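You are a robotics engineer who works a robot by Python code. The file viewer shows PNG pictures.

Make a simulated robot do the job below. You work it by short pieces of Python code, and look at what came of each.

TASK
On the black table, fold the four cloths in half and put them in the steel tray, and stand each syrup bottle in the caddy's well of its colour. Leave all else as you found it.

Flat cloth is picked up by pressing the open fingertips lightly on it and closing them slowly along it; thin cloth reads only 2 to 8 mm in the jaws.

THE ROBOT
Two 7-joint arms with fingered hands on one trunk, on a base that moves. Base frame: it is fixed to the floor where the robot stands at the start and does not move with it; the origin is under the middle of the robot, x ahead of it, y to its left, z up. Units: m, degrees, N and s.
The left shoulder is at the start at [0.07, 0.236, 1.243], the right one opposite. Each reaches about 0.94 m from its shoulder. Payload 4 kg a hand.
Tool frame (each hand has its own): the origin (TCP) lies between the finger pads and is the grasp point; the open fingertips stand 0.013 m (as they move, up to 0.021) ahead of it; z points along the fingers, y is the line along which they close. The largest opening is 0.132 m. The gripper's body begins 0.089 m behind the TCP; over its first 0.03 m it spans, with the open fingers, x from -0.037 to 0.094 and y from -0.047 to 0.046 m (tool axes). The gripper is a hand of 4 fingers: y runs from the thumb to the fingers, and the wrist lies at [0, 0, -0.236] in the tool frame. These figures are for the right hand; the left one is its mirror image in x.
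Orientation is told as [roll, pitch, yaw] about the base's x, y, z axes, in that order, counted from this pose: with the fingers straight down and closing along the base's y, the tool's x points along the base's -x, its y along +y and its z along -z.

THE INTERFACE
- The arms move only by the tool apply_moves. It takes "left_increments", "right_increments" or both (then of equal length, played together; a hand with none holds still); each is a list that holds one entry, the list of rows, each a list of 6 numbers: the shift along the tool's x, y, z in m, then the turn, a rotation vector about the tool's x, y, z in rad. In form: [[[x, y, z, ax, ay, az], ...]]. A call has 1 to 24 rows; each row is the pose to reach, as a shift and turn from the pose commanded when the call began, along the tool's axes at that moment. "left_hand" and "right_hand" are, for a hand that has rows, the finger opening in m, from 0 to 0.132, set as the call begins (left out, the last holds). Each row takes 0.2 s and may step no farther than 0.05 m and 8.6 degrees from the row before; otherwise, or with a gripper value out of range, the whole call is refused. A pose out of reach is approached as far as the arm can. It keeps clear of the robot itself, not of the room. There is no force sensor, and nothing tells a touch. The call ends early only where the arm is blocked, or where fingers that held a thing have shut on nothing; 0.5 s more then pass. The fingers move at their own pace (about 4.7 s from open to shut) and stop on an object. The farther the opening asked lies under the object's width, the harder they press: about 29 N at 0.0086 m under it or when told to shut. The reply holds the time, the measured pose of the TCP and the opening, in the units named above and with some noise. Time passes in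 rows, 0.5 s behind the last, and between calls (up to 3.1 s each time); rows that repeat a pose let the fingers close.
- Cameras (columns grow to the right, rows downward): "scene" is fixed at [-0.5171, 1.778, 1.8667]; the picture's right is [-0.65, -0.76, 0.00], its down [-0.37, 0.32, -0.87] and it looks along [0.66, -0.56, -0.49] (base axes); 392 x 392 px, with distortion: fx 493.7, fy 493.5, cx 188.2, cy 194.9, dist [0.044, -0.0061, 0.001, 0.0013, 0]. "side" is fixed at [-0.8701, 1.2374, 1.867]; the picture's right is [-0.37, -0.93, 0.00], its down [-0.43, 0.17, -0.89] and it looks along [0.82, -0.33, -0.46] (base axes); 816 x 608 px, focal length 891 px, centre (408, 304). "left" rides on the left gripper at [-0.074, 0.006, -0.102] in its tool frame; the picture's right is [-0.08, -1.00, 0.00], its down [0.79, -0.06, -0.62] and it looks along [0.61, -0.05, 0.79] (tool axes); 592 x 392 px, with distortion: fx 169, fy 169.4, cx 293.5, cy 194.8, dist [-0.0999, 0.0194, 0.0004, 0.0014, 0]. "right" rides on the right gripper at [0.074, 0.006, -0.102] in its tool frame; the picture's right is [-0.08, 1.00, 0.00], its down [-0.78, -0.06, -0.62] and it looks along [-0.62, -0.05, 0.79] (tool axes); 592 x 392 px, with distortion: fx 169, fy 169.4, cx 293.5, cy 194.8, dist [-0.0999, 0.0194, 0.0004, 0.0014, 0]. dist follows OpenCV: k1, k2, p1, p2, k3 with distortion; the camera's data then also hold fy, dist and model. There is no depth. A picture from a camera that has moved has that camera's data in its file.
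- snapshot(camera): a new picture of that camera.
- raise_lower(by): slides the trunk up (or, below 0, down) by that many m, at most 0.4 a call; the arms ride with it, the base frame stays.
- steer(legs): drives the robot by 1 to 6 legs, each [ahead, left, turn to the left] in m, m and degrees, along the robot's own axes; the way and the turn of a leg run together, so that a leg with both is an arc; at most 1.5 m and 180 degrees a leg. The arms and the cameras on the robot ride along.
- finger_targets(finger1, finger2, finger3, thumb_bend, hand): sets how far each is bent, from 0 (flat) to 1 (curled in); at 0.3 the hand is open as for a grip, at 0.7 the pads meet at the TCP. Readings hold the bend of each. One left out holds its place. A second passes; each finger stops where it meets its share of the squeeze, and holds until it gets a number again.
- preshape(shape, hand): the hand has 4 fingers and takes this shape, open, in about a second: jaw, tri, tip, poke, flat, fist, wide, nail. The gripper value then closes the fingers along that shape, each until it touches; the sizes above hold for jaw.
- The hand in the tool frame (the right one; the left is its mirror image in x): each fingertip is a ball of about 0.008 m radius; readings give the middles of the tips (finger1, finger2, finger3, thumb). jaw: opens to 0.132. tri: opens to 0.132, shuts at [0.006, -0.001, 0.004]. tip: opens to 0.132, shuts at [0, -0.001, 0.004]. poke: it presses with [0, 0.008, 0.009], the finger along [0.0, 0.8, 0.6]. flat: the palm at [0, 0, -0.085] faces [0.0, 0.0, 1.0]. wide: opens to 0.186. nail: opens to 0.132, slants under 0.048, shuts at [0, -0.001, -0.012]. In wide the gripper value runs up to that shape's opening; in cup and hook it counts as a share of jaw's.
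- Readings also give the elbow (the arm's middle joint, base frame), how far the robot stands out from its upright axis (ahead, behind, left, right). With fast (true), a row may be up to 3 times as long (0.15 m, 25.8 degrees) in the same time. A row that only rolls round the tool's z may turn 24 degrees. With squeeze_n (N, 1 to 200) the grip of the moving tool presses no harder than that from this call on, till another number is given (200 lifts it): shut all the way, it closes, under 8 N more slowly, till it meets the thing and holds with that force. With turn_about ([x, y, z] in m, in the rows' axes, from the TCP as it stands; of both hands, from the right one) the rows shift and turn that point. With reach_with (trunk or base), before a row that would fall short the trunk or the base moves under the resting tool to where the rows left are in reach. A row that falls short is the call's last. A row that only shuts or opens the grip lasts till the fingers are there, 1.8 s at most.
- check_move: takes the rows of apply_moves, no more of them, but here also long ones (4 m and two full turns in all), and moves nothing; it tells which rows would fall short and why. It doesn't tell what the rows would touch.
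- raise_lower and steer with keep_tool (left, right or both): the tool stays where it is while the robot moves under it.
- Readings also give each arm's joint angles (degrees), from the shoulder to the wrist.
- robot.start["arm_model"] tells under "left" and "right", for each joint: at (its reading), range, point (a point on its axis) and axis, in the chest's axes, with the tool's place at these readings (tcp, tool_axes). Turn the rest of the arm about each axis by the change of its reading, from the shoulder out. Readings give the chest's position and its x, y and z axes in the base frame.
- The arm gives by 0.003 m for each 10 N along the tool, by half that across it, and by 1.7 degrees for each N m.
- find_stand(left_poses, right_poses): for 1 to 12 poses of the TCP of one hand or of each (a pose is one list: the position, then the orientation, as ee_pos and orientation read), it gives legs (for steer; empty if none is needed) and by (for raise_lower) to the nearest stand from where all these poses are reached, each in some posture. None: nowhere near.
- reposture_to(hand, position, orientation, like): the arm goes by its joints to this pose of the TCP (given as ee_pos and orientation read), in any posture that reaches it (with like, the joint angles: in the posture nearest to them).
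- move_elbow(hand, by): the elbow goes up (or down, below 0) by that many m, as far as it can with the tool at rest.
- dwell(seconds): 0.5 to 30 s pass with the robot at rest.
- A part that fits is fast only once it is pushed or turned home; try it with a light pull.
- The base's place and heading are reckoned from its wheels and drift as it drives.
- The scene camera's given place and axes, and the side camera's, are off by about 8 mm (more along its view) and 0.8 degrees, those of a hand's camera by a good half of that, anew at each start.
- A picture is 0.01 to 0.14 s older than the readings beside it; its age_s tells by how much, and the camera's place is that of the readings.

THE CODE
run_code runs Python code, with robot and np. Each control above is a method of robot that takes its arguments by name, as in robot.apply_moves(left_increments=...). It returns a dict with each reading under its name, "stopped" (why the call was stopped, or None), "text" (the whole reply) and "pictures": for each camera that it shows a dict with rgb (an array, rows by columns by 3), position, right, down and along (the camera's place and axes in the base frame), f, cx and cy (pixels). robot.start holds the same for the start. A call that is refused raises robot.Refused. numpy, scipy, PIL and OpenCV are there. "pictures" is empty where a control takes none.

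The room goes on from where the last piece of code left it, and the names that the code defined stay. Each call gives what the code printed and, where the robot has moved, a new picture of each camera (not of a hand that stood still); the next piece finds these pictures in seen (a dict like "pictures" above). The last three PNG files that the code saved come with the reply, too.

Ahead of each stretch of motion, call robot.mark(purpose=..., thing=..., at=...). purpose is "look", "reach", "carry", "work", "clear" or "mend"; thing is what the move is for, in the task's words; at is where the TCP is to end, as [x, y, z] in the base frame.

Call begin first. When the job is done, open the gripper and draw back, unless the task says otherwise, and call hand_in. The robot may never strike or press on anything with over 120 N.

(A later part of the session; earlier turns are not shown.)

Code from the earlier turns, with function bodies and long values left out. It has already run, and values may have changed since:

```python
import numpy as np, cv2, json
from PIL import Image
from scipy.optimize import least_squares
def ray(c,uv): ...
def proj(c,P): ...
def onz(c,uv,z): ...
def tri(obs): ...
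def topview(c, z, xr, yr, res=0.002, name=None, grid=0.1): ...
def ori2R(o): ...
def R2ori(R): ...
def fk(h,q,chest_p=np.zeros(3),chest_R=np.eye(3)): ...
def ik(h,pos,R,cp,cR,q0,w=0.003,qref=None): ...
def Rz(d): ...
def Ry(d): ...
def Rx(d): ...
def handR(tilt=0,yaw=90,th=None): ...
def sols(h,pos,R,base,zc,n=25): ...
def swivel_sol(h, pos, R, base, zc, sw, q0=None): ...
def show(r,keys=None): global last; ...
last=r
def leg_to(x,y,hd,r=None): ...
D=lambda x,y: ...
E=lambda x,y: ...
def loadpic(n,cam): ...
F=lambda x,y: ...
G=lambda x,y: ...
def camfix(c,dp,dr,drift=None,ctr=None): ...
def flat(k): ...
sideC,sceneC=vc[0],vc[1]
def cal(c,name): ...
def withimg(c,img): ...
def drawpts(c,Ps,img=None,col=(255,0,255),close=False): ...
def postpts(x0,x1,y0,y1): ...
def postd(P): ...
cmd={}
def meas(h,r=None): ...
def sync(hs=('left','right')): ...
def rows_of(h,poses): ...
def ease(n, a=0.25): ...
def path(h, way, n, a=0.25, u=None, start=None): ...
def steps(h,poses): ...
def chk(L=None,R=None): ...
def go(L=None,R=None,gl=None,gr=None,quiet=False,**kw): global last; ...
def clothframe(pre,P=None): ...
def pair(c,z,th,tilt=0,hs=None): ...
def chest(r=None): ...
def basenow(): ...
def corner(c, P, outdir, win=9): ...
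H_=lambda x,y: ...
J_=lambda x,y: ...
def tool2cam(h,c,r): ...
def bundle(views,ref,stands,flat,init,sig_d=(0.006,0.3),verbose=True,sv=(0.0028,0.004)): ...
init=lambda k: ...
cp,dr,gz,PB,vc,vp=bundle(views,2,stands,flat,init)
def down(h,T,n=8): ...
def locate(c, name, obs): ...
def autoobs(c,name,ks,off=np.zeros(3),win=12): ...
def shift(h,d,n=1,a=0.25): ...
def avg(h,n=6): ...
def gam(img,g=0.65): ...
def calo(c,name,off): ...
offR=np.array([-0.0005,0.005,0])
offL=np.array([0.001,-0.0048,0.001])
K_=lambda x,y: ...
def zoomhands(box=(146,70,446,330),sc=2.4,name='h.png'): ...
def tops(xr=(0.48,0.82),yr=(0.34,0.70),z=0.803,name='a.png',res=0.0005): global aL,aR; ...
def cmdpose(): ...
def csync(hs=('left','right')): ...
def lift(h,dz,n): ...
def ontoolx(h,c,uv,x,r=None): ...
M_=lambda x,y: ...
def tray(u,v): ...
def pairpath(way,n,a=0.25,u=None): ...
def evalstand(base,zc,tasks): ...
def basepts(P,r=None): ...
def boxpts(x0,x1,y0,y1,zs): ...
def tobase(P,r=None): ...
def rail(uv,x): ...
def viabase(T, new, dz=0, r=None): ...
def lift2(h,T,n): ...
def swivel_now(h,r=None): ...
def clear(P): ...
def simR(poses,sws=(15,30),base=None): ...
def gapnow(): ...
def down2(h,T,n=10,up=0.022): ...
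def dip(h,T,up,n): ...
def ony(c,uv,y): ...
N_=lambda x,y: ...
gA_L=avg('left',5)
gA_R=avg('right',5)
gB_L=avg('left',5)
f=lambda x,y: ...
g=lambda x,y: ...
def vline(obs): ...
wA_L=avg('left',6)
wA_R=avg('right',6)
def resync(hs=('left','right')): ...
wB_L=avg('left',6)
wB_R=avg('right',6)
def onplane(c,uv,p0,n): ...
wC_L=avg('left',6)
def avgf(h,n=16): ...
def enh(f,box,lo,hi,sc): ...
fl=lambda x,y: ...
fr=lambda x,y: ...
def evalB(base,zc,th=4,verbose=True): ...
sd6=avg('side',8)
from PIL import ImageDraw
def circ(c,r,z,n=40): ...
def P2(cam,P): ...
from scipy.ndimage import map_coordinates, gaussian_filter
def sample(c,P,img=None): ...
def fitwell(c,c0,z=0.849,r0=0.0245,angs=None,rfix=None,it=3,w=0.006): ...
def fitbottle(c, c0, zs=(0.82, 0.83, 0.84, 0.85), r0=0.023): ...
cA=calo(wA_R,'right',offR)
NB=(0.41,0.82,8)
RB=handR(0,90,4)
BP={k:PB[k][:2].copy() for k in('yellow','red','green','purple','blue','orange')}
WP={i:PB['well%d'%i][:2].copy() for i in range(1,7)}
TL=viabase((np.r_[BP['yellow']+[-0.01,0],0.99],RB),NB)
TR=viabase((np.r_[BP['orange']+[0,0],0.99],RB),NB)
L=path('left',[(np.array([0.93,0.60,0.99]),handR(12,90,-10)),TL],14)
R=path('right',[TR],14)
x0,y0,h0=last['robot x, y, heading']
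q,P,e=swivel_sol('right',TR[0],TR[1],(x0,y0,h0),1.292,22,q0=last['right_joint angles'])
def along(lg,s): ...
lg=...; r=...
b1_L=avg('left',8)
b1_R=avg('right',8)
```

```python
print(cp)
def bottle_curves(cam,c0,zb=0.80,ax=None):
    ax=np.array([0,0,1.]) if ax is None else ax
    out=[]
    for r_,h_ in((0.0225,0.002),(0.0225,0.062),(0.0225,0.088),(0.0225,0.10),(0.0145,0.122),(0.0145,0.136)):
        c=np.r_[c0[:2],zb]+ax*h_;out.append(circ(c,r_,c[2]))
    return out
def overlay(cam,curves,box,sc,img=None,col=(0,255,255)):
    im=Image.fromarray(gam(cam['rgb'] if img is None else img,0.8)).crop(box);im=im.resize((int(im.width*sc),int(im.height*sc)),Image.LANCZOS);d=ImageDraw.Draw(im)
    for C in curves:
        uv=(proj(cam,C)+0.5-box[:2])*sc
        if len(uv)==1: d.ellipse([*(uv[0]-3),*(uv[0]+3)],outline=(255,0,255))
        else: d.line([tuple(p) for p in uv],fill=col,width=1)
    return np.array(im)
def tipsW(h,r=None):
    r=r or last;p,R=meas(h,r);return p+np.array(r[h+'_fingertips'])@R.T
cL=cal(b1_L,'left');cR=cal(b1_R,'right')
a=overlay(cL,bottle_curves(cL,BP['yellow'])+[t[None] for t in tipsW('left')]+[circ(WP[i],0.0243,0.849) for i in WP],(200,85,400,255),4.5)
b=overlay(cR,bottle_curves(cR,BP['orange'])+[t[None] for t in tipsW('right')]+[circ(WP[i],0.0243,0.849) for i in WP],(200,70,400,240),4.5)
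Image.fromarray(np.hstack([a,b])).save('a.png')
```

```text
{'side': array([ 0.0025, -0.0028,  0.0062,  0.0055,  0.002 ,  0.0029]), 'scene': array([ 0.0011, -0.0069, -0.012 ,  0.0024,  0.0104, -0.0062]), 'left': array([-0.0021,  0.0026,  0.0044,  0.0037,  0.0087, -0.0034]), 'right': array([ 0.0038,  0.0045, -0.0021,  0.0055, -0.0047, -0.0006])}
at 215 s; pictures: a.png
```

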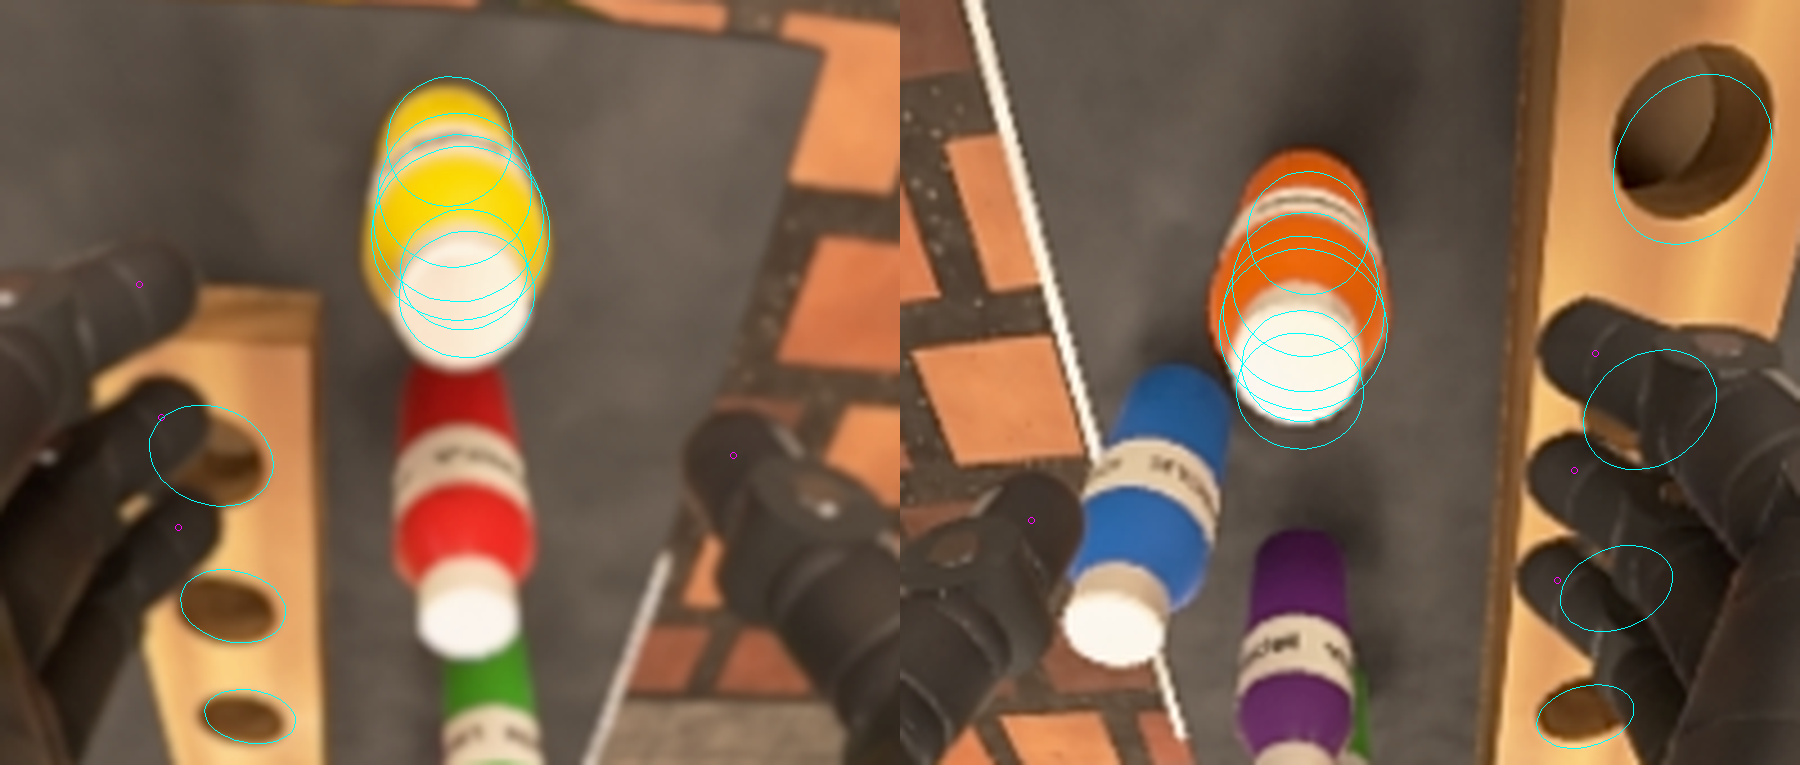

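```python
def edgepts(c,c0,z,r,angs,w,mind=1.0,sig=2,sign=None):
    pts=[]
    for a in np.radians(angs):
        rr=np.linspace(r-w,r+w,61);P=np.c_[c0[0]+rr*np.cos(a),c0[1]+rr*np.sin(a),np.full(61,z)]
        g=sample(c,P);G=np.gradient(gaussian_filter(g,(sig,0),mode='nearest'),axis=0);d=np.linalg.norm(G,axis=1)
        if sign is not None: d=np.clip(G@np.array(sign),0,None)
        i=np.argmax(d)
        if 2<i<58 and d[i]>mind:
            m=(d>0.6*d[i]);lo=i;hi=i
            while lo>0 and m[lo-1]: lo-=1
            while hi<60 and m[hi+1]: hi+=1
            ww=d[lo:hi+1]-0.6*d[i];pts.append((P[lo:hi+1,:2]*ww[:,None]).sum(0)/ww.sum())
    return np.array(pts)
def fitcirc(c,c0,z,r0,angs,rfix=None,w=0.006,it=4,**kw):
    c0=np.array(c0[:2],float);r=r0
    for _ in range(it):
        pts=edgepts(c,c0,z,r,angs,w,**kw)
        if len(pts)<4: return None
        s=least_squares(lambda x:np.r_[np.linalg.norm(pts-x[:2],axis=1)-(rfix or x[2]),1e-3*(x[2]-r0)],[*c0,r],loss='soft_l1',f_scale=0.0004);c0=s.x[:2];r=rfix or s.x[2];w=max(w*0.7,0.0035)
    return c0,round(float(r),4),len(pts),round(float(np.median(abs(s.fun)))*1000,2)
def camang(c,c0): v=np.array(c['position'])[:2]-c0[:2];return np.degrees(np.arctan2(v[1],v[0]))
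def fitB(c,c0,zb=0.80):
    a0=camang(c,c0)
    cap=fitcirc(c,c0,zb+0.136,0.0147,a0+180+np.arange(-95,96,8),w=0.006,sign=(0,0,-1))
    c1=cap[0]
    foot=fitcirc(c,c1,zb+0.003,0.0225,a0+np.arange(-60,61,6),rfix=0.0225,w=0.006)
    return cap,foot
print('yellow',fitB(cL,BP['yellow']+[-0.001,-0.003]))
print('orange',fitB(cR,BP['orange']+[0.001,-0.006]))
print('well6',fitwell(cR,WP[6]+[0,-0.007]))
for k in('red',): print(k,fitcirc(cL,BP[k]+[0,-0.003],0.936,0.0147,np.arange(0,360,10),sign=(0,0,-1)))
for k in('blue','purple'): print(k,fitcirc(cR,BP[k]+[0,-0.005],0.936,0.0147,np.arange(0,360,10),sign=(0,0,-1)))
```

```text
yellow ((array([0.9062, 1.2424]), 0.0146, 24, 0.12), (array([0.9056, 1.2418]), 0.0225, 21, 0.12))
orange ((array([0.9743, 0.7335]), 0.0146, 24, 0.11), (array([0.9745, 0.7333]), 0.0225, 21, 0.12))
well6 (array([0.8574, 0.6989]), np.float64(0.0243), 45, 0.12)
red (array([0.924 , 1.1435]), 0.0151, 36, 0.28)
blue (array([1.0306, 0.8138]), 0.0146, 36, 0.23)
purple (array([0.9815, 0.8974]), 0.0151, 36, 0.35)
at 215 s; pictures: none, as the robot has not moved
```

```python
ZG=0.888
BP['yellow']=np.array([0.906,1.242]);BP['orange']=np.array([0.9744,0.7334])
robot.mark(purpose='reach',thing='yellow and orange syrup bottles',at=[0.906,1.242,ZG])
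TL=(np.r_[BP['yellow'],ZG],RB);TR=(np.r_[BP['orange'],ZG],RB)
L=path('left',[(TL[0]+[0,0,0.06],RB),TL],8);R=path('right',[(TR[0]+[0,0,0.06],RB),TR],8)
r=go(L,R,0.066,0.066)
zoomhands()
```

```text
left pos [0.9061 1.2421 0.8878] err mm [ 0.1  0.1 -0.2] ang [-0.1 -0.  -0.2] w 0.0659 
    q [101.6, 48.8, -124.9, 90.9, -63.5, 7.0, -51.8] elb [0.6619, 1.3359, 1.3242] 
    bend [0.5, 0.5, 0.5, 0.5] tips [[-0.023, 0.0412, 0.0047], [0.0, 0.0404, 0.0046], [0.0226, 0.0407, 0.0048], [0.0002, -0.0428, 0.0031]]
right pos [0.9742 0.7328 0.8875] err mm [-0.2 -0.6 -0.5] ang [-0.1 -0.1 -0.1] w 0.0654 
    q [99.2, 25.7, -121.1, 92.1, -62.6, 7.0, -20.8] elb [0.842, 0.5101, 1.3278] 
    bend [0.5, 0.5, 0.5, 0.5] tips [[0.0237, 0.0421, 0.0046], [-0.0004, 0.0407, 0.0045], [-0.0236, 0.0406, 0.0052], [0.0, -0.0424, 0.004]]
chest [0.412, 0.8226, 1.2914] clock 217.9
at 218 s; pictures: scene, right, left, side, h.png
```

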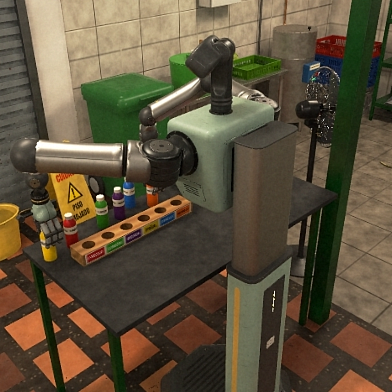

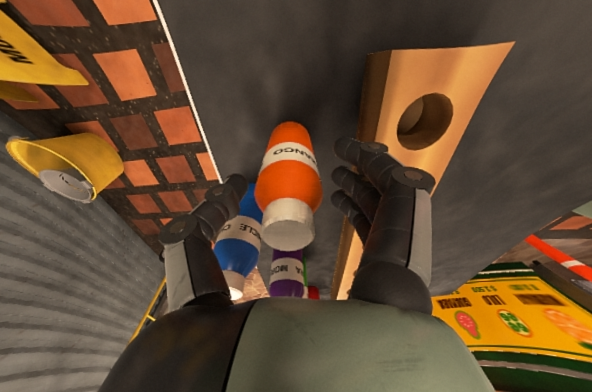

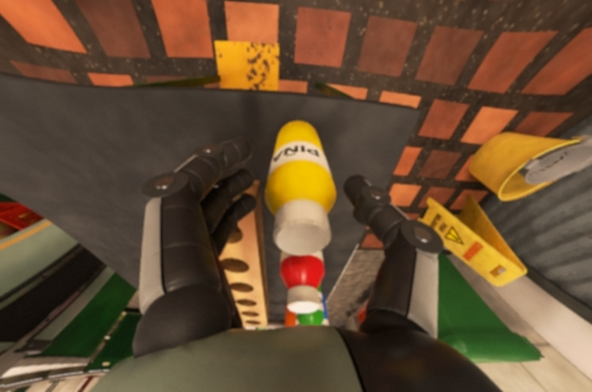

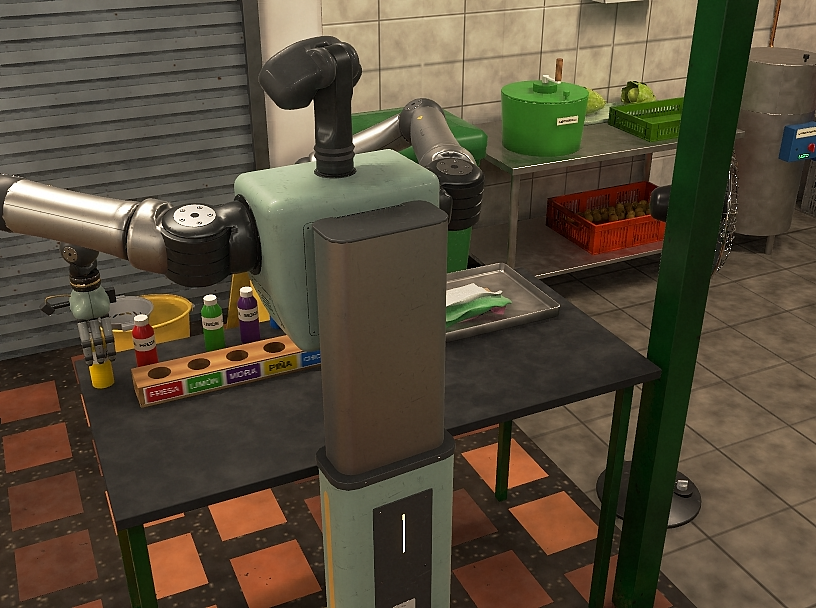

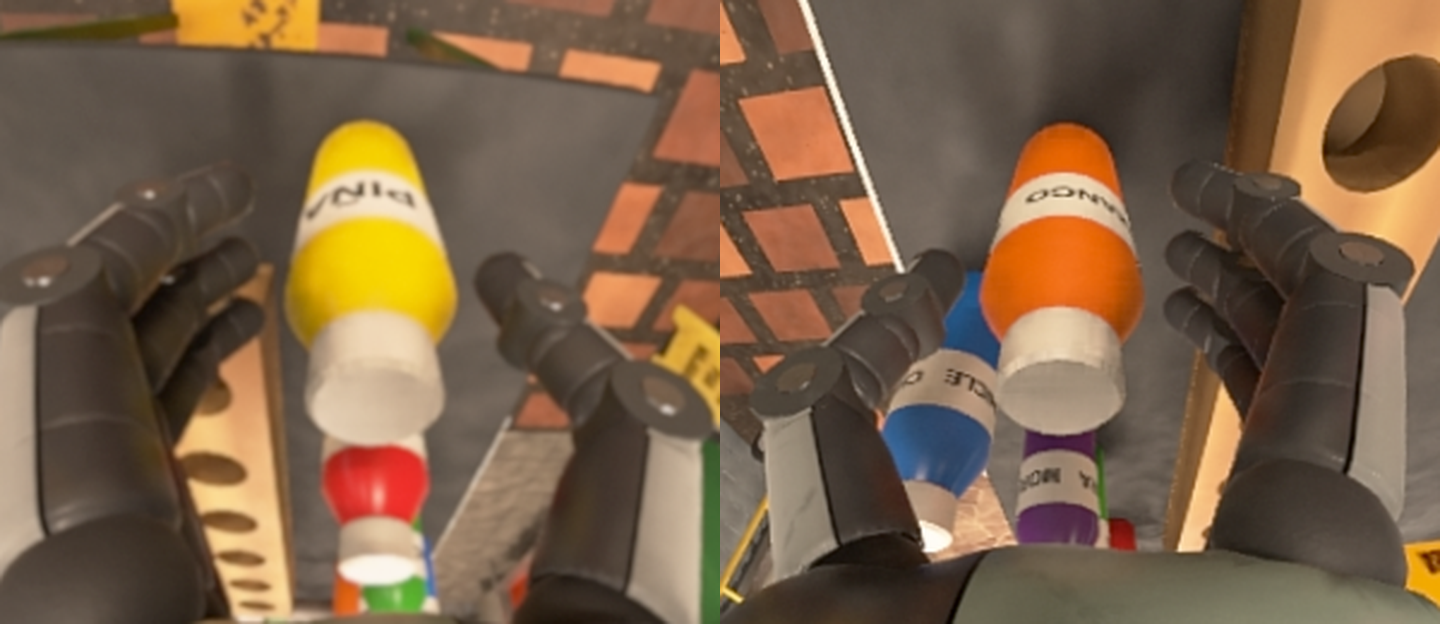

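```python
b2_L=avg('left',8);b2_R=avg('right',8)
c2L=cal(b2_L,'left');c2R=cal(b2_R,'right')
def fitB2(c,c0,zb=0.80):
    a0=camang(c,c0)
    foot=fitcirc(c,c0,zb+0.003,0.0225,a0+np.arange(-60,61,6),rfix=0.0225,w=0.006)
    lab=fitcirc(c,c0,zb+0.088,0.0225,a0+np.arange(-55,56,5),rfix=0.0225,w=0.005)
    cap=fitcirc(c,c0,zb+0.136,0.0146,a0+180+np.arange(-85,86,8),w=0.004)
    return foot,lab,cap
print(fitB2(c2L,BP['yellow']));print(fitB2(c2R,BP['orange']));print('well6',fitwell(c2R,[0.8574,0.6989]))
r=go([cmd['left']]*4,[cmd['right']]*4,0.0,0.0,squeeze_n=12)
b3_L=avg('left',8);b3_R=avg('right',8)
print(fitB2(cal(b3_L,'left'),BP['yellow']));print(fitB2(cal(b3_R,'right'),BP['orange']))
zoomhands()
```

```text
((array([0.9058, 1.2431]), 0.0225, 21, 0.11), (array([0.9047, 1.2483]), 0.0225, 23, 1.51), (array([0.9065, 1.2426]), 0.0134, 22, 0.17))
((array([0.9745, 0.7317]), 0.0225, 21, 0.05), (array([0.9742, 0.735 ]), 0.0225, 23, 0.26), (array([0.9742, 0.7335]), 0.0145, 22, 0.13))
well6 (array([0.8572, 0.6973]), np.float64(0.0243), 45, 0.1)
left pos [0.906  1.2418 0.8877] err mm [ 0.  -0.2 -0.3] ang [ 0.   0.  -0.2] w 0.034 
    q [101.6, 48.8, -124.9, 91.0, -63.5, 7.0, -51.8] elb [0.6619, 1.3359, 1.3242] 
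    bend [0.64, 0.58, 0.65, 0.57] tips [[-0.023, 0.0182, 0.0045], [0.0004, 0.0272, 0.0046], [0.0224, 0.0161, 0.0058], [0.0, -0.0303, 0.0045]]
right pos [0.9744 0.7329 0.8875] err mm [ 0.  -0.5 -0.5] ang [-0.1 -0.1 -0.1] w 0.0355 
    q [99.2, 25.6, -121.1, 92.1, -62.6, 7.0, -20.8] elb [0.842, 0.5111, 1.3281] 
    bend [0.64, 0.58, 0.65, 0.57] tips [[0.0226, 0.0199, 0.0047], [0.0001, 0.0291, 0.0049], [-0.0229, 0.016, 0.005], [0.0009, -0.0301, 0.0035]]
chest [0.4123, 0.8225, 1.2914] clock 220.8
((array([0.9065, 1.2429]), 0.0225, 21, 0.05), (array([0.9091, 1.246 ]), 0.0225, 23, 1.04), (array([0.9069, 1.2423]), 0.0131, 22, 0.11))
((array([0.9761, 0.7327]), 0.0225, 21, 0.09), (array([0.9773, 0.7288]), 0.0225, 23, 0.96), (array([0.9749, 0.7341]), 0.0141, 22, 0.18))
at 221 s; pictures: scene, right, left, side, h.png
```

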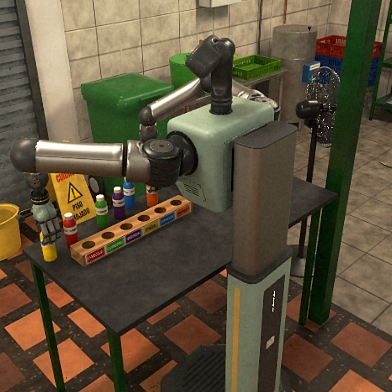

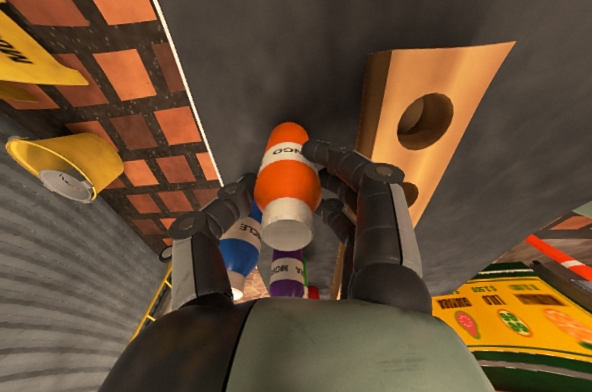

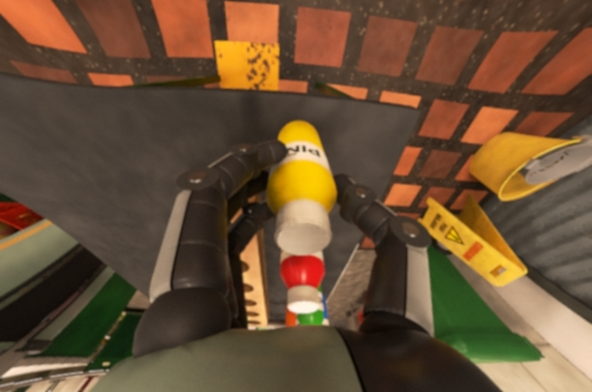

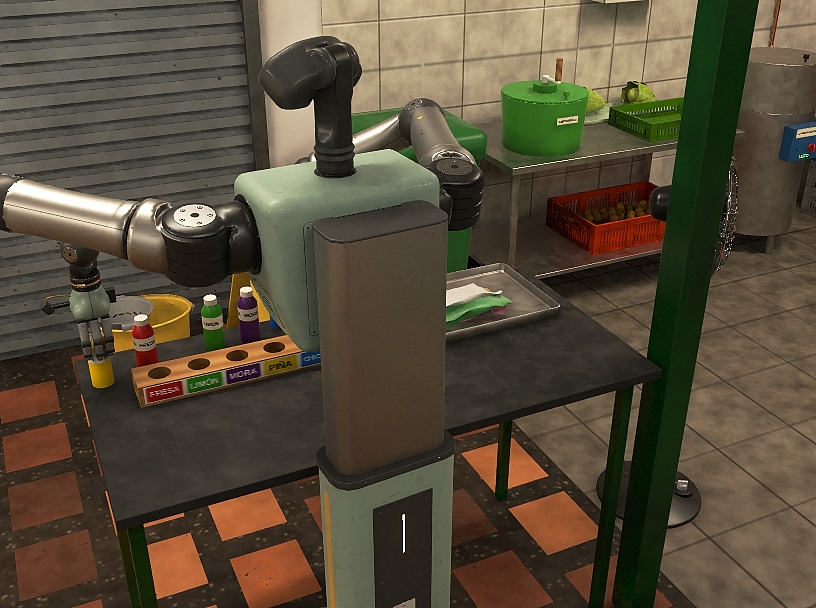

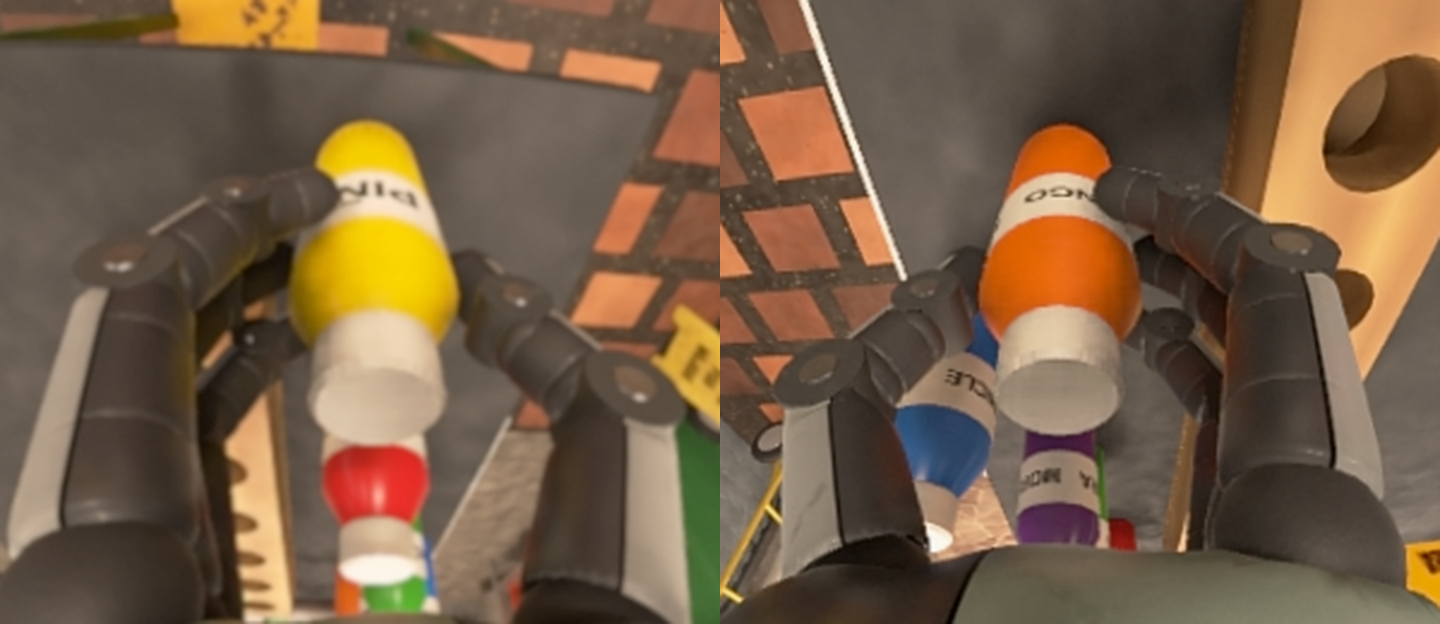

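```python
ZH=0.947
robot.mark(purpose='carry',thing='yellow and orange syrup bottles',at=[0.841,0.873,ZH])
W=lambda x,y,z:(np.array([x,y,z]),RB)
L=path('left',[W(0.905,1.242,0.932),W(0.868,1.215,0.958),W(0.836,1.12,0.961),W(0.836,0.95,0.959),W(0.841,0.873,ZH)],19,a=0.3)
R=path('right',[W(0.974,0.7334,0.93),W(0.935,0.722,0.958),W(0.88,0.705,0.956),W(0.8562,0.698,ZH)],19,a=0.3)
chk(L,R)
r=go(L,R)
b4_L=avg('left',10);b4_R=avg('right',10)
zoomhands(box=(226,70,366,200),sc=5)
```

```text
left 19 (np.float64(0.0329), np.float64(0.0))
right 19 (np.float64(0.0143), np.float64(0.0))
every row is in reach
left fingertips at the last pose, as now bent (base frame): [[0.821, 0.894, 0.941], [0.813, 0.871, 0.941], [0.826, 0.849, 0.941], [0.871, 0.875, 0.942]]
right fingertips at the last pose, as now bent (base frame): [[0.839, 0.674, 0.942], [0.827, 0.696, 0.942], [0.839, 0.72, 0.942], [0.886, 0.7, 0.944]]
left pos [0.8408 0.8724 0.9459] err mm [-0.2 -0.6 -1.1] ang [ 0.2 -0.1 -0. ] w 0.0336 
    q [103.5, 9.1, -111.3, 107.4, -68.2, 6.9, 4.0] elb [0.7821, 1.1308, 1.3631] 
    bend [0.64, 0.58, 0.65, 0.57] tips [[-0.023, 0.0177, 0.0057], [0.0004, 0.0272, 0.0046], [0.0224, 0.0161, 0.0058], [-0.0008, -0.0299, 0.0032]]
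right pos [0.8559 0.6981 0.9468] err mm [-0.3  0.1 -0.2] ang [ 0.1  0.1 -0.2] w 0.0342 
    q [107.1, 38.5, -117.7, 123.1, -68.7, 2.2, -5.0] elb [0.8079, 0.4369, 1.3639] 
    bend [0.64, 0.58, 0.65, 0.57] tips [[0.0226, 0.0199, 0.0047], [0.0001, 0.0291, 0.0049], [-0.0229, 0.016, 0.005], [0.0009, -0.0301, 0.0035]]
chest [0.4121, 0.8204, 1.2921] clock 225.8
at 226 s; pictures: scene, right, left, side, h.png
```

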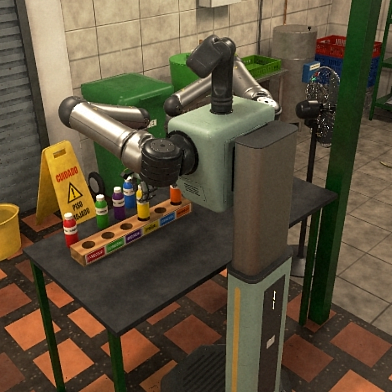

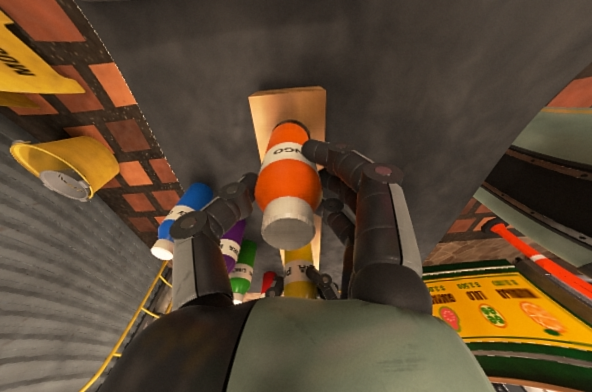

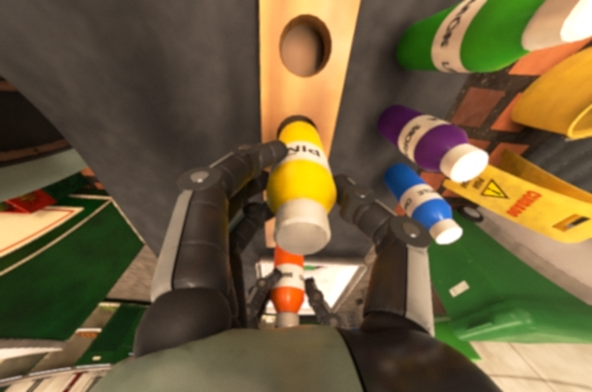

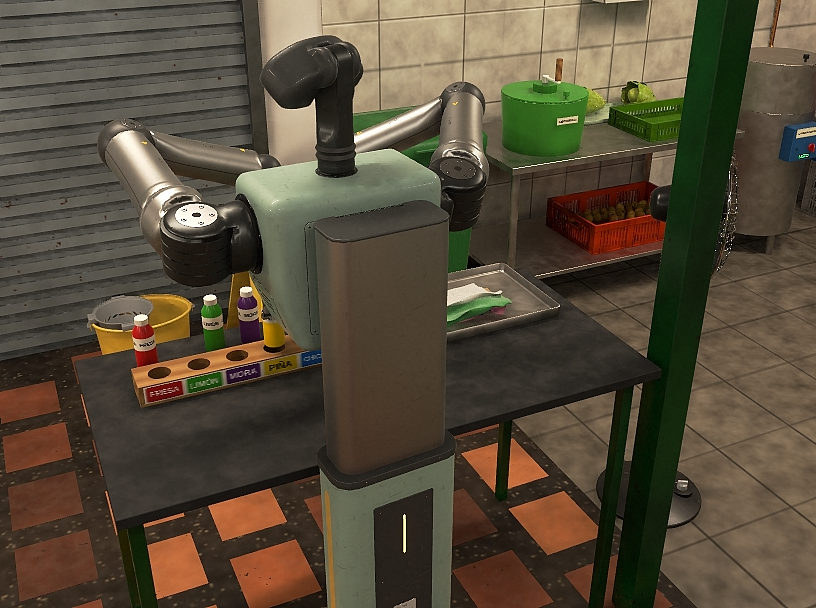

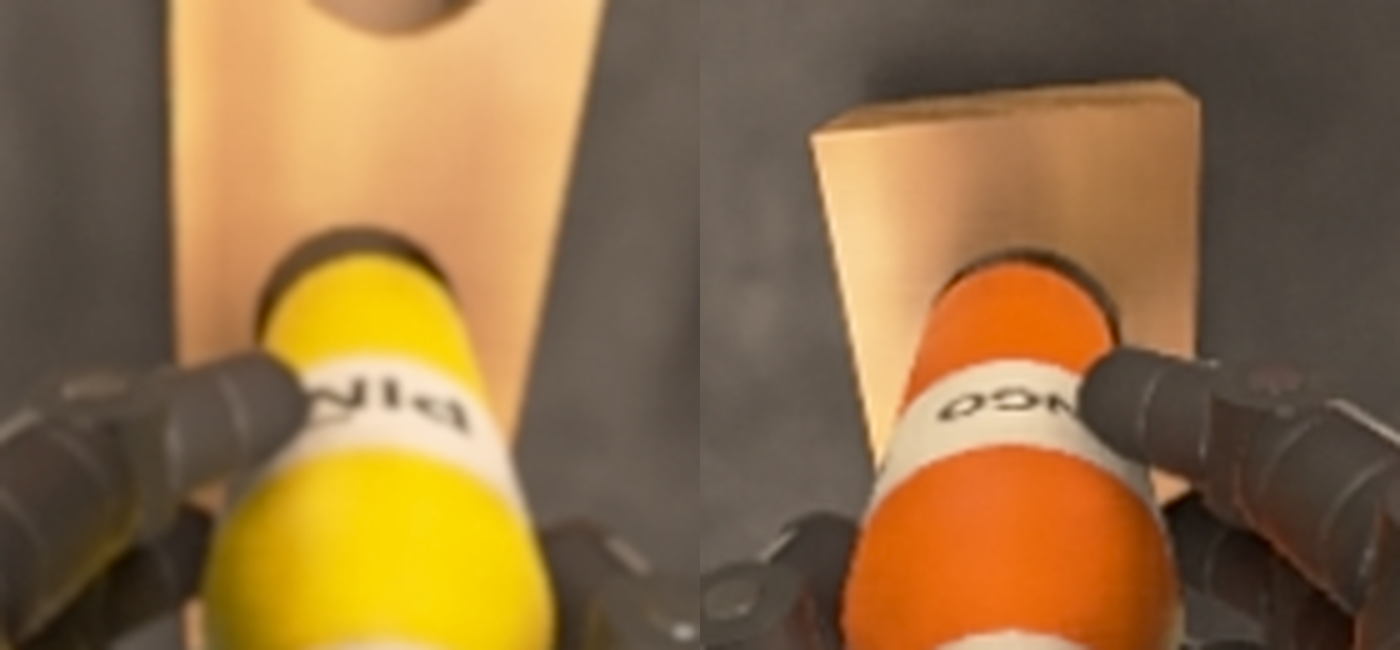

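```python
RW={'left':0.0239,'right':0.0243};RF={'left':0.0227,'right':0.0225}
SG={'yellow':(-0.5,-0.8,0.6),'orange':(-1,0,0.5),'red':(-1,0.6,0.4),'green':(0.7,-0.7,0.3),'blue':(0.6,0,-0.8),'purple':(-0.3,0.8,-0.6)}
def insertfit(h,img,w0,colour,zg,show=True,spanW=70,spanF=55,sg=None):
    c=cal(img,h);p,R=meas(h);zf=0.803+(p[2]-zg);a0=camang(c,p)
    foot=fitcirc(c,p[:2],zf,RF[h],a0+np.arange(-spanF,spanF+1,4),rfix=RF[h],w=0.004,sign=sg or SG[colour],mind=0.4)
    well=fitcirc(c,w0,0.849,RW[h],a0+np.arange(-spanW,spanW+1,4),rfix=RW[h],w=0.004,sign=(0.75,0.55,0.35),mind=0.8)
    cap=fitcirc(c,p[:2],zf+0.133,0.0143,a0+180+np.arange(-85,86,8),w=0.004)
    print(h,colour,'tcp',p,'\n  foot',foot,'\n  cap',cap,'\n  well',well,'\n  move mm',((well[0]-foot[0])*1000).round(1))
    uv=proj(c,np.r_[p[:2],0.85])[0];box=(int(uv[0])-40,int(uv[1])-36,int(uv[0])+40,int(uv[1])+24)
    return well[0]-foot[0],overlay(c,[circ(foot[0],RF[h],zf,80),circ(well[0],RW[h],0.849,80)],box,10),well[0]
dL,a,wl=insertfit('left',b4_L,[0.840,0.874],'yellow',0.8877)
dR,b,wr=insertfit('right',b4_R,[0.8565,0.698],'orange',0.8875)
Image.fromarray(np.hstack([a,b])).save('a.png')
w3=fitwell(cal(b4_L,'left'),[0.836,0.96]);print('well3',w3,'-> well4',w3[0]+(PB['well4']-PB['well3'])[:2], 'by mean step',w3[0]+0.085*np.array([np.sin(np.radians(3.7)),-np.cos(np.radians(3.7))]))
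```

```text
left yellow tcp [0.8408 0.8724 0.9459] 
  foot (array([0.8422, 0.8731]), 0.0227, 28, 0.07) 
  cap (array([0.8386, 0.876 ]), 0.016, 22, 0.35) 
  well (array([0.8401, 0.8753]), 0.0239, 36, 0.1) 
  move mm [-2.1  2.2]
right orange tcp [0.8559 0.6981 0.9468] 
  foot (array([0.8571, 0.699 ]), 0.0225, 28, 0.08) 
  cap (array([0.8555, 0.6982]), 0.0143, 22, 0.26) 
  well (array([0.856 , 0.7005]), 0.0243, 36, 0.11) 
  move mm [-1.1  1.5]
well3 (array([0.8347, 0.9594]), np.float64(0.024), 45, 0.12) -> well4 [0.8381 0.8753] by mean step [0.8402 0.8746]
at 226 s; pictures: a.png
```

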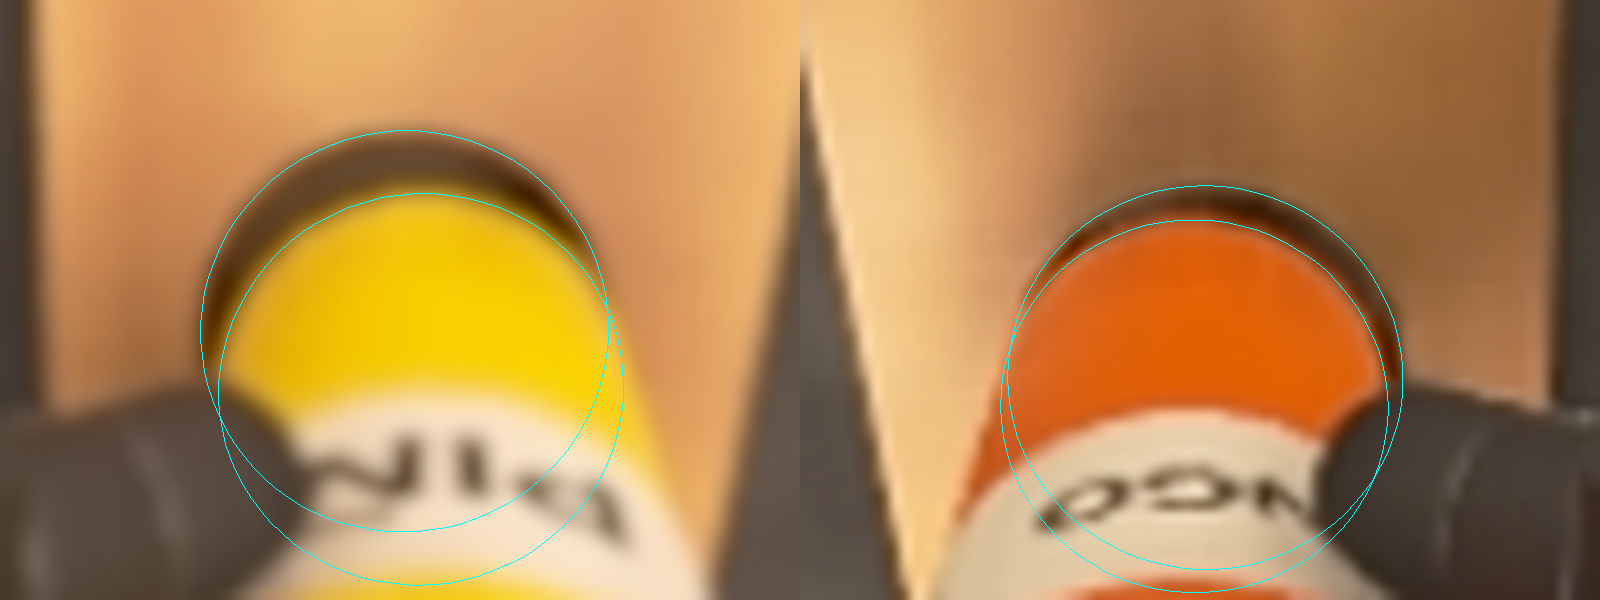

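```python
robot.mark(purpose='carry',thing='yellow and orange syrup bottles',at=[0.839,0.875,ZG])
pL=cmd['left'][0]+np.r_[-0.0021,0.002,0];pR=cmd['right'][0]+np.r_[dR,0]
def downrows(p,zs): return [(np.r_[p[:2],z],RB) for z in zs]
zs=[0.9455,0.9425,0.938,0.933,0.929]
r=go(downrows(pL,zs),downrows(pR,zs))
b5_L=avg('left',6);b5_R=avg('right',6)
zoomhands(box=(226,90,366,260),sc=5)
for h,i0,i1 in(('left',b4_L,b5_L),('right',b4_R,b5_R)):
    print(h,np.abs(i0['rgb'][150:250,275:315].astype(float)-i1['rgb'][150:250,275:315]).mean())
```

```text
left pos [0.8385 0.8748 0.9279] err mm [-0.4 -0.2 -1.1] ang [ 0.2 -0.1 -0. ] w 0.0333 
    q [101.6, 9.1, -112.6, 107.1, -67.2, 4.7, 3.6] elb [0.7839, 1.132, 1.3511] 
    bend [0.64, 0.58, 0.65, 0.57] tips [[-0.023, 0.0166, 0.0049], [0.0004, 0.0272, 0.0046], [0.0224, 0.0161, 0.0058], [-0.0008, -0.0299, 0.0032]]
right pos [0.8555 0.6995 0.9284] err mm [ 0.4  0.  -0.6] ang [ 0.1  0.1 -0.2] w 0.0338 
    q [105.3, 37.5, -119.3, 122.0, -66.8, 0.0, -5.3] elb [0.8129, 0.443, 1.3551] 
    bend [0.64, 0.58, 0.65, 0.57] tips [[0.0228, 0.0179, 0.005], [0.0001, 0.0291, 0.0049], [-0.0229, 0.016, 0.005], [0.0009, -0.0301, 0.0035]]
chest [0.4122, 0.8204, 1.2931] clock 227.3
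left 2.8085833333333334
right 4.558
at 227 s; pictures: scene, right, left, side, h.png
```

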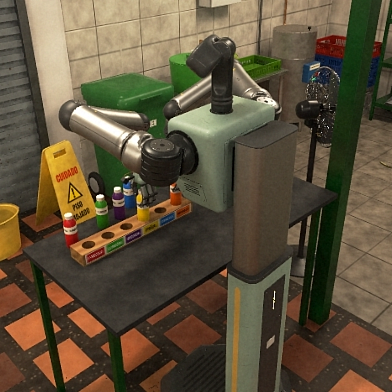

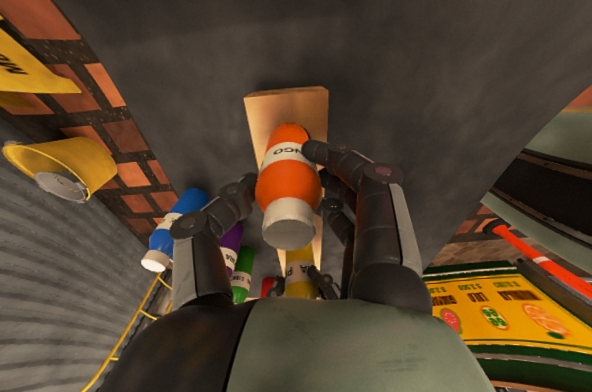

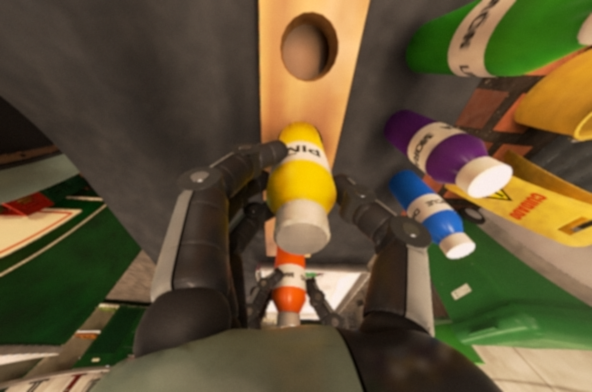

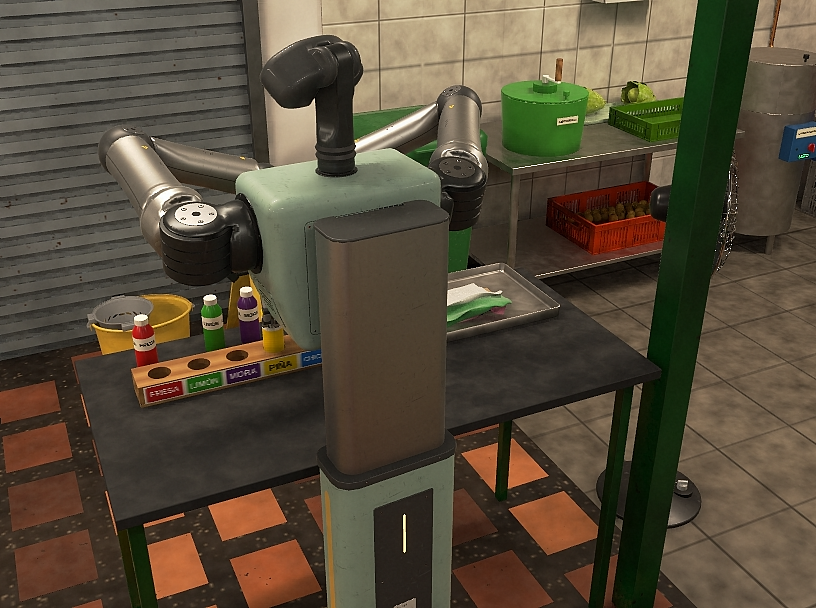

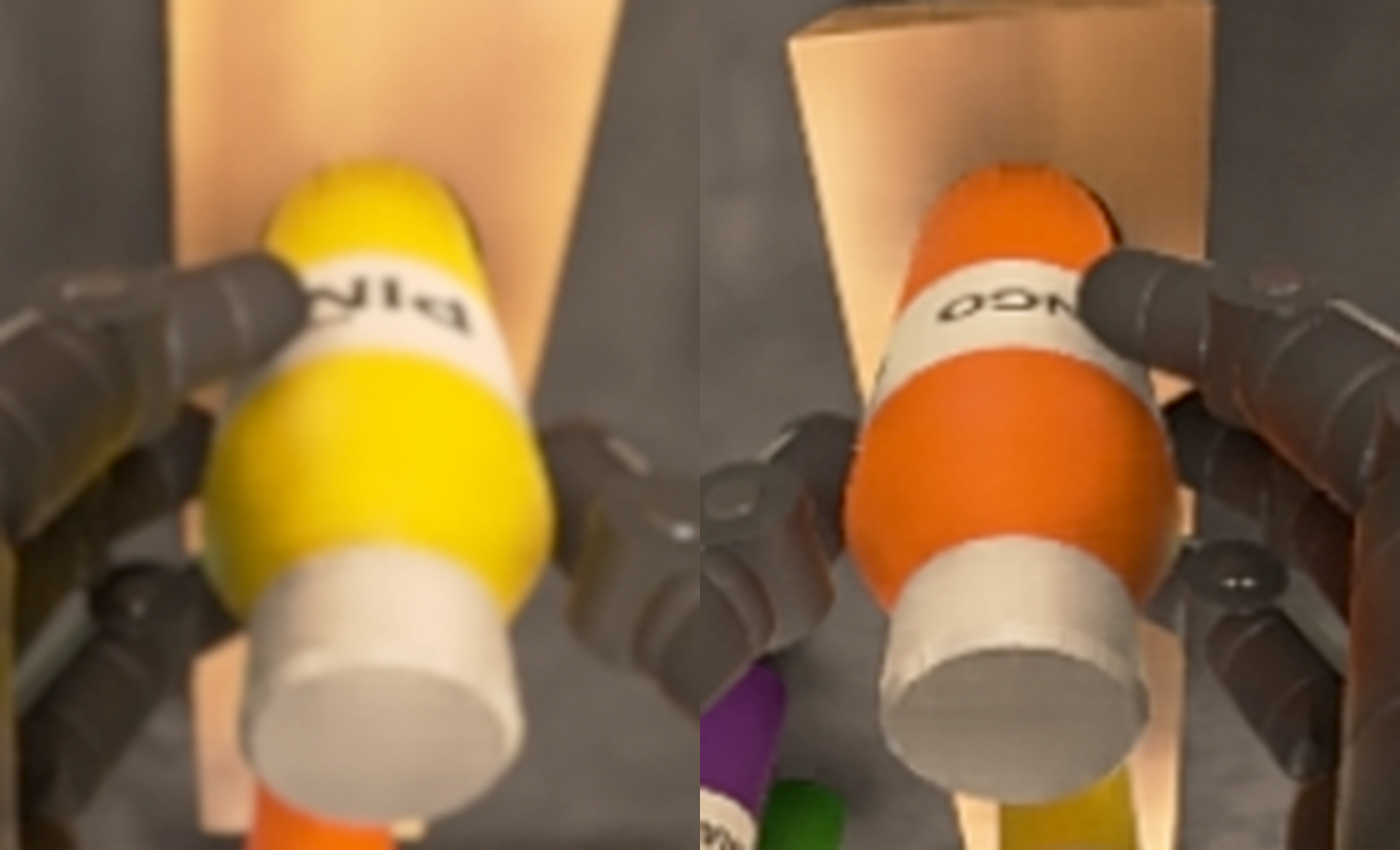

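```python
pL2=pL+[0.0003,0,0];pR2=pR+[-0.0006,0,0]
L=path('left',[(np.r_[pL2[:2],0.8895],RB)],5,a=0.4);R=path('right',[(np.r_[pR2[:2],0.889],RB)],5,a=0.4)
r=go(L,R)
zoomhands(box=(226,90,366,260),sc=5)
```

```text
left pos [0.8394 0.8747 0.8946] err mm [ 0.2 -0.3  5.1] ang [ 0.2 -0.4 -0. ] w 0.034 
    q [97.8, 8.1, -115.0, 104.4, -65.1, 1.3, 2.0] elb [0.7889, 1.1262, 1.328] 
    bend [0.65, 0.58, 0.66, 0.57] tips [[-0.023, 0.0166, 0.0049], [-0.0003, 0.0268, 0.0052], [0.0234, 0.0151, 0.0054], [-0.0008, -0.0299, 0.0032]]
right pos [0.8546 0.6996 0.894 ] err mm [0.1 0.1 5. ] ang [ 0.  -0.2 -0.2] w 0.034 
    q [100.7, 36.5, -120.9, 119.3, -64.4, -4.4, -7.1] elb [0.8189, 0.449, 1.3331] 
    bend [0.64, 0.58, 0.66, 0.57] tips [[0.0228, 0.0179, 0.005], [-0.0001, 0.0283, 0.0056], [-0.0228, 0.015, 0.0059], [0.0009, -0.0301, 0.0035]]
chest [0.4102, 0.8205, 1.2935] clock 228.6
at 229 s; pictures: scene, right, left, side, h.png
```

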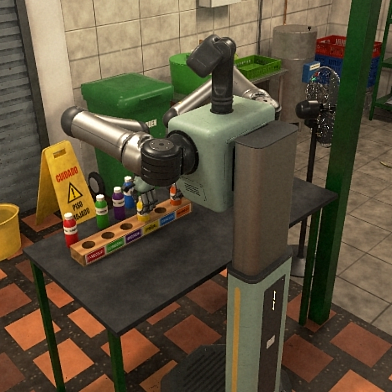

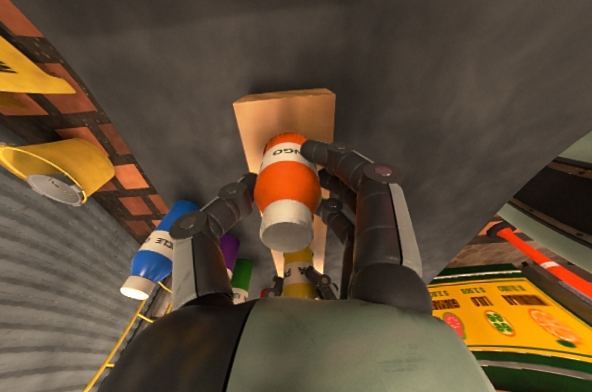

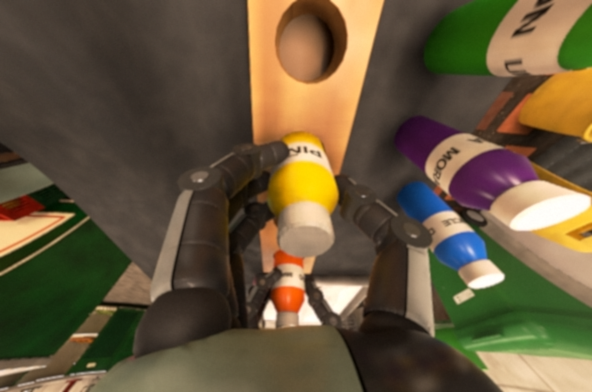

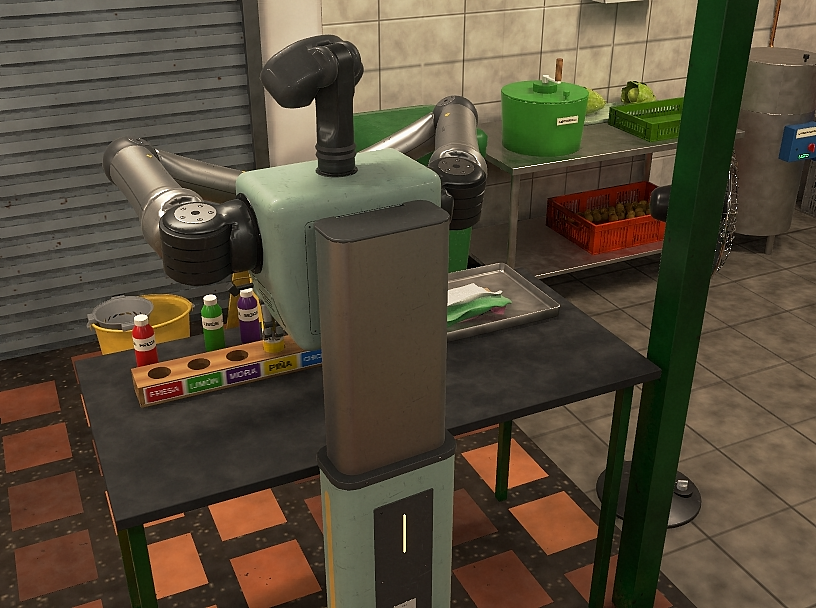

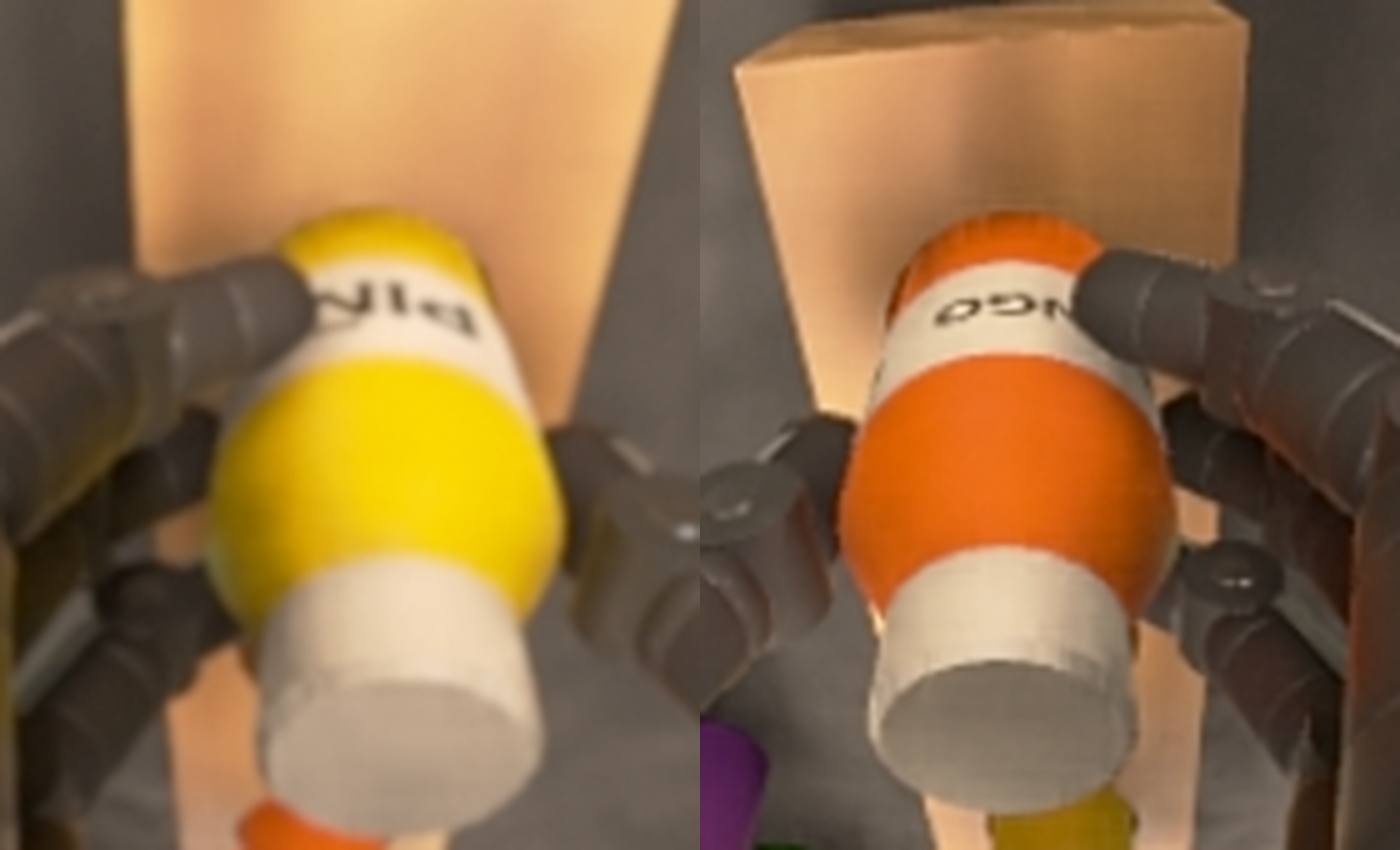

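```python
b6_L=avg('left',8);c=cal(b6_L,'left')
w3=fitwell(c,[0.835,0.9594]);print(w3)
ims=[overlay(c,[circ(w3[0],0.0241,0.849,80),circ(w3[0],0.0241,z,80)],(265,0,365,95),6) for z in(0.80,0.808,0.816)]
Image.fromarray(np.hstack(ims)).save('a.png')
```

```text
(array([0.835 , 0.9596]), np.float64(0.0241), 41, 0.12)
at 229 s; pictures: a.png
```

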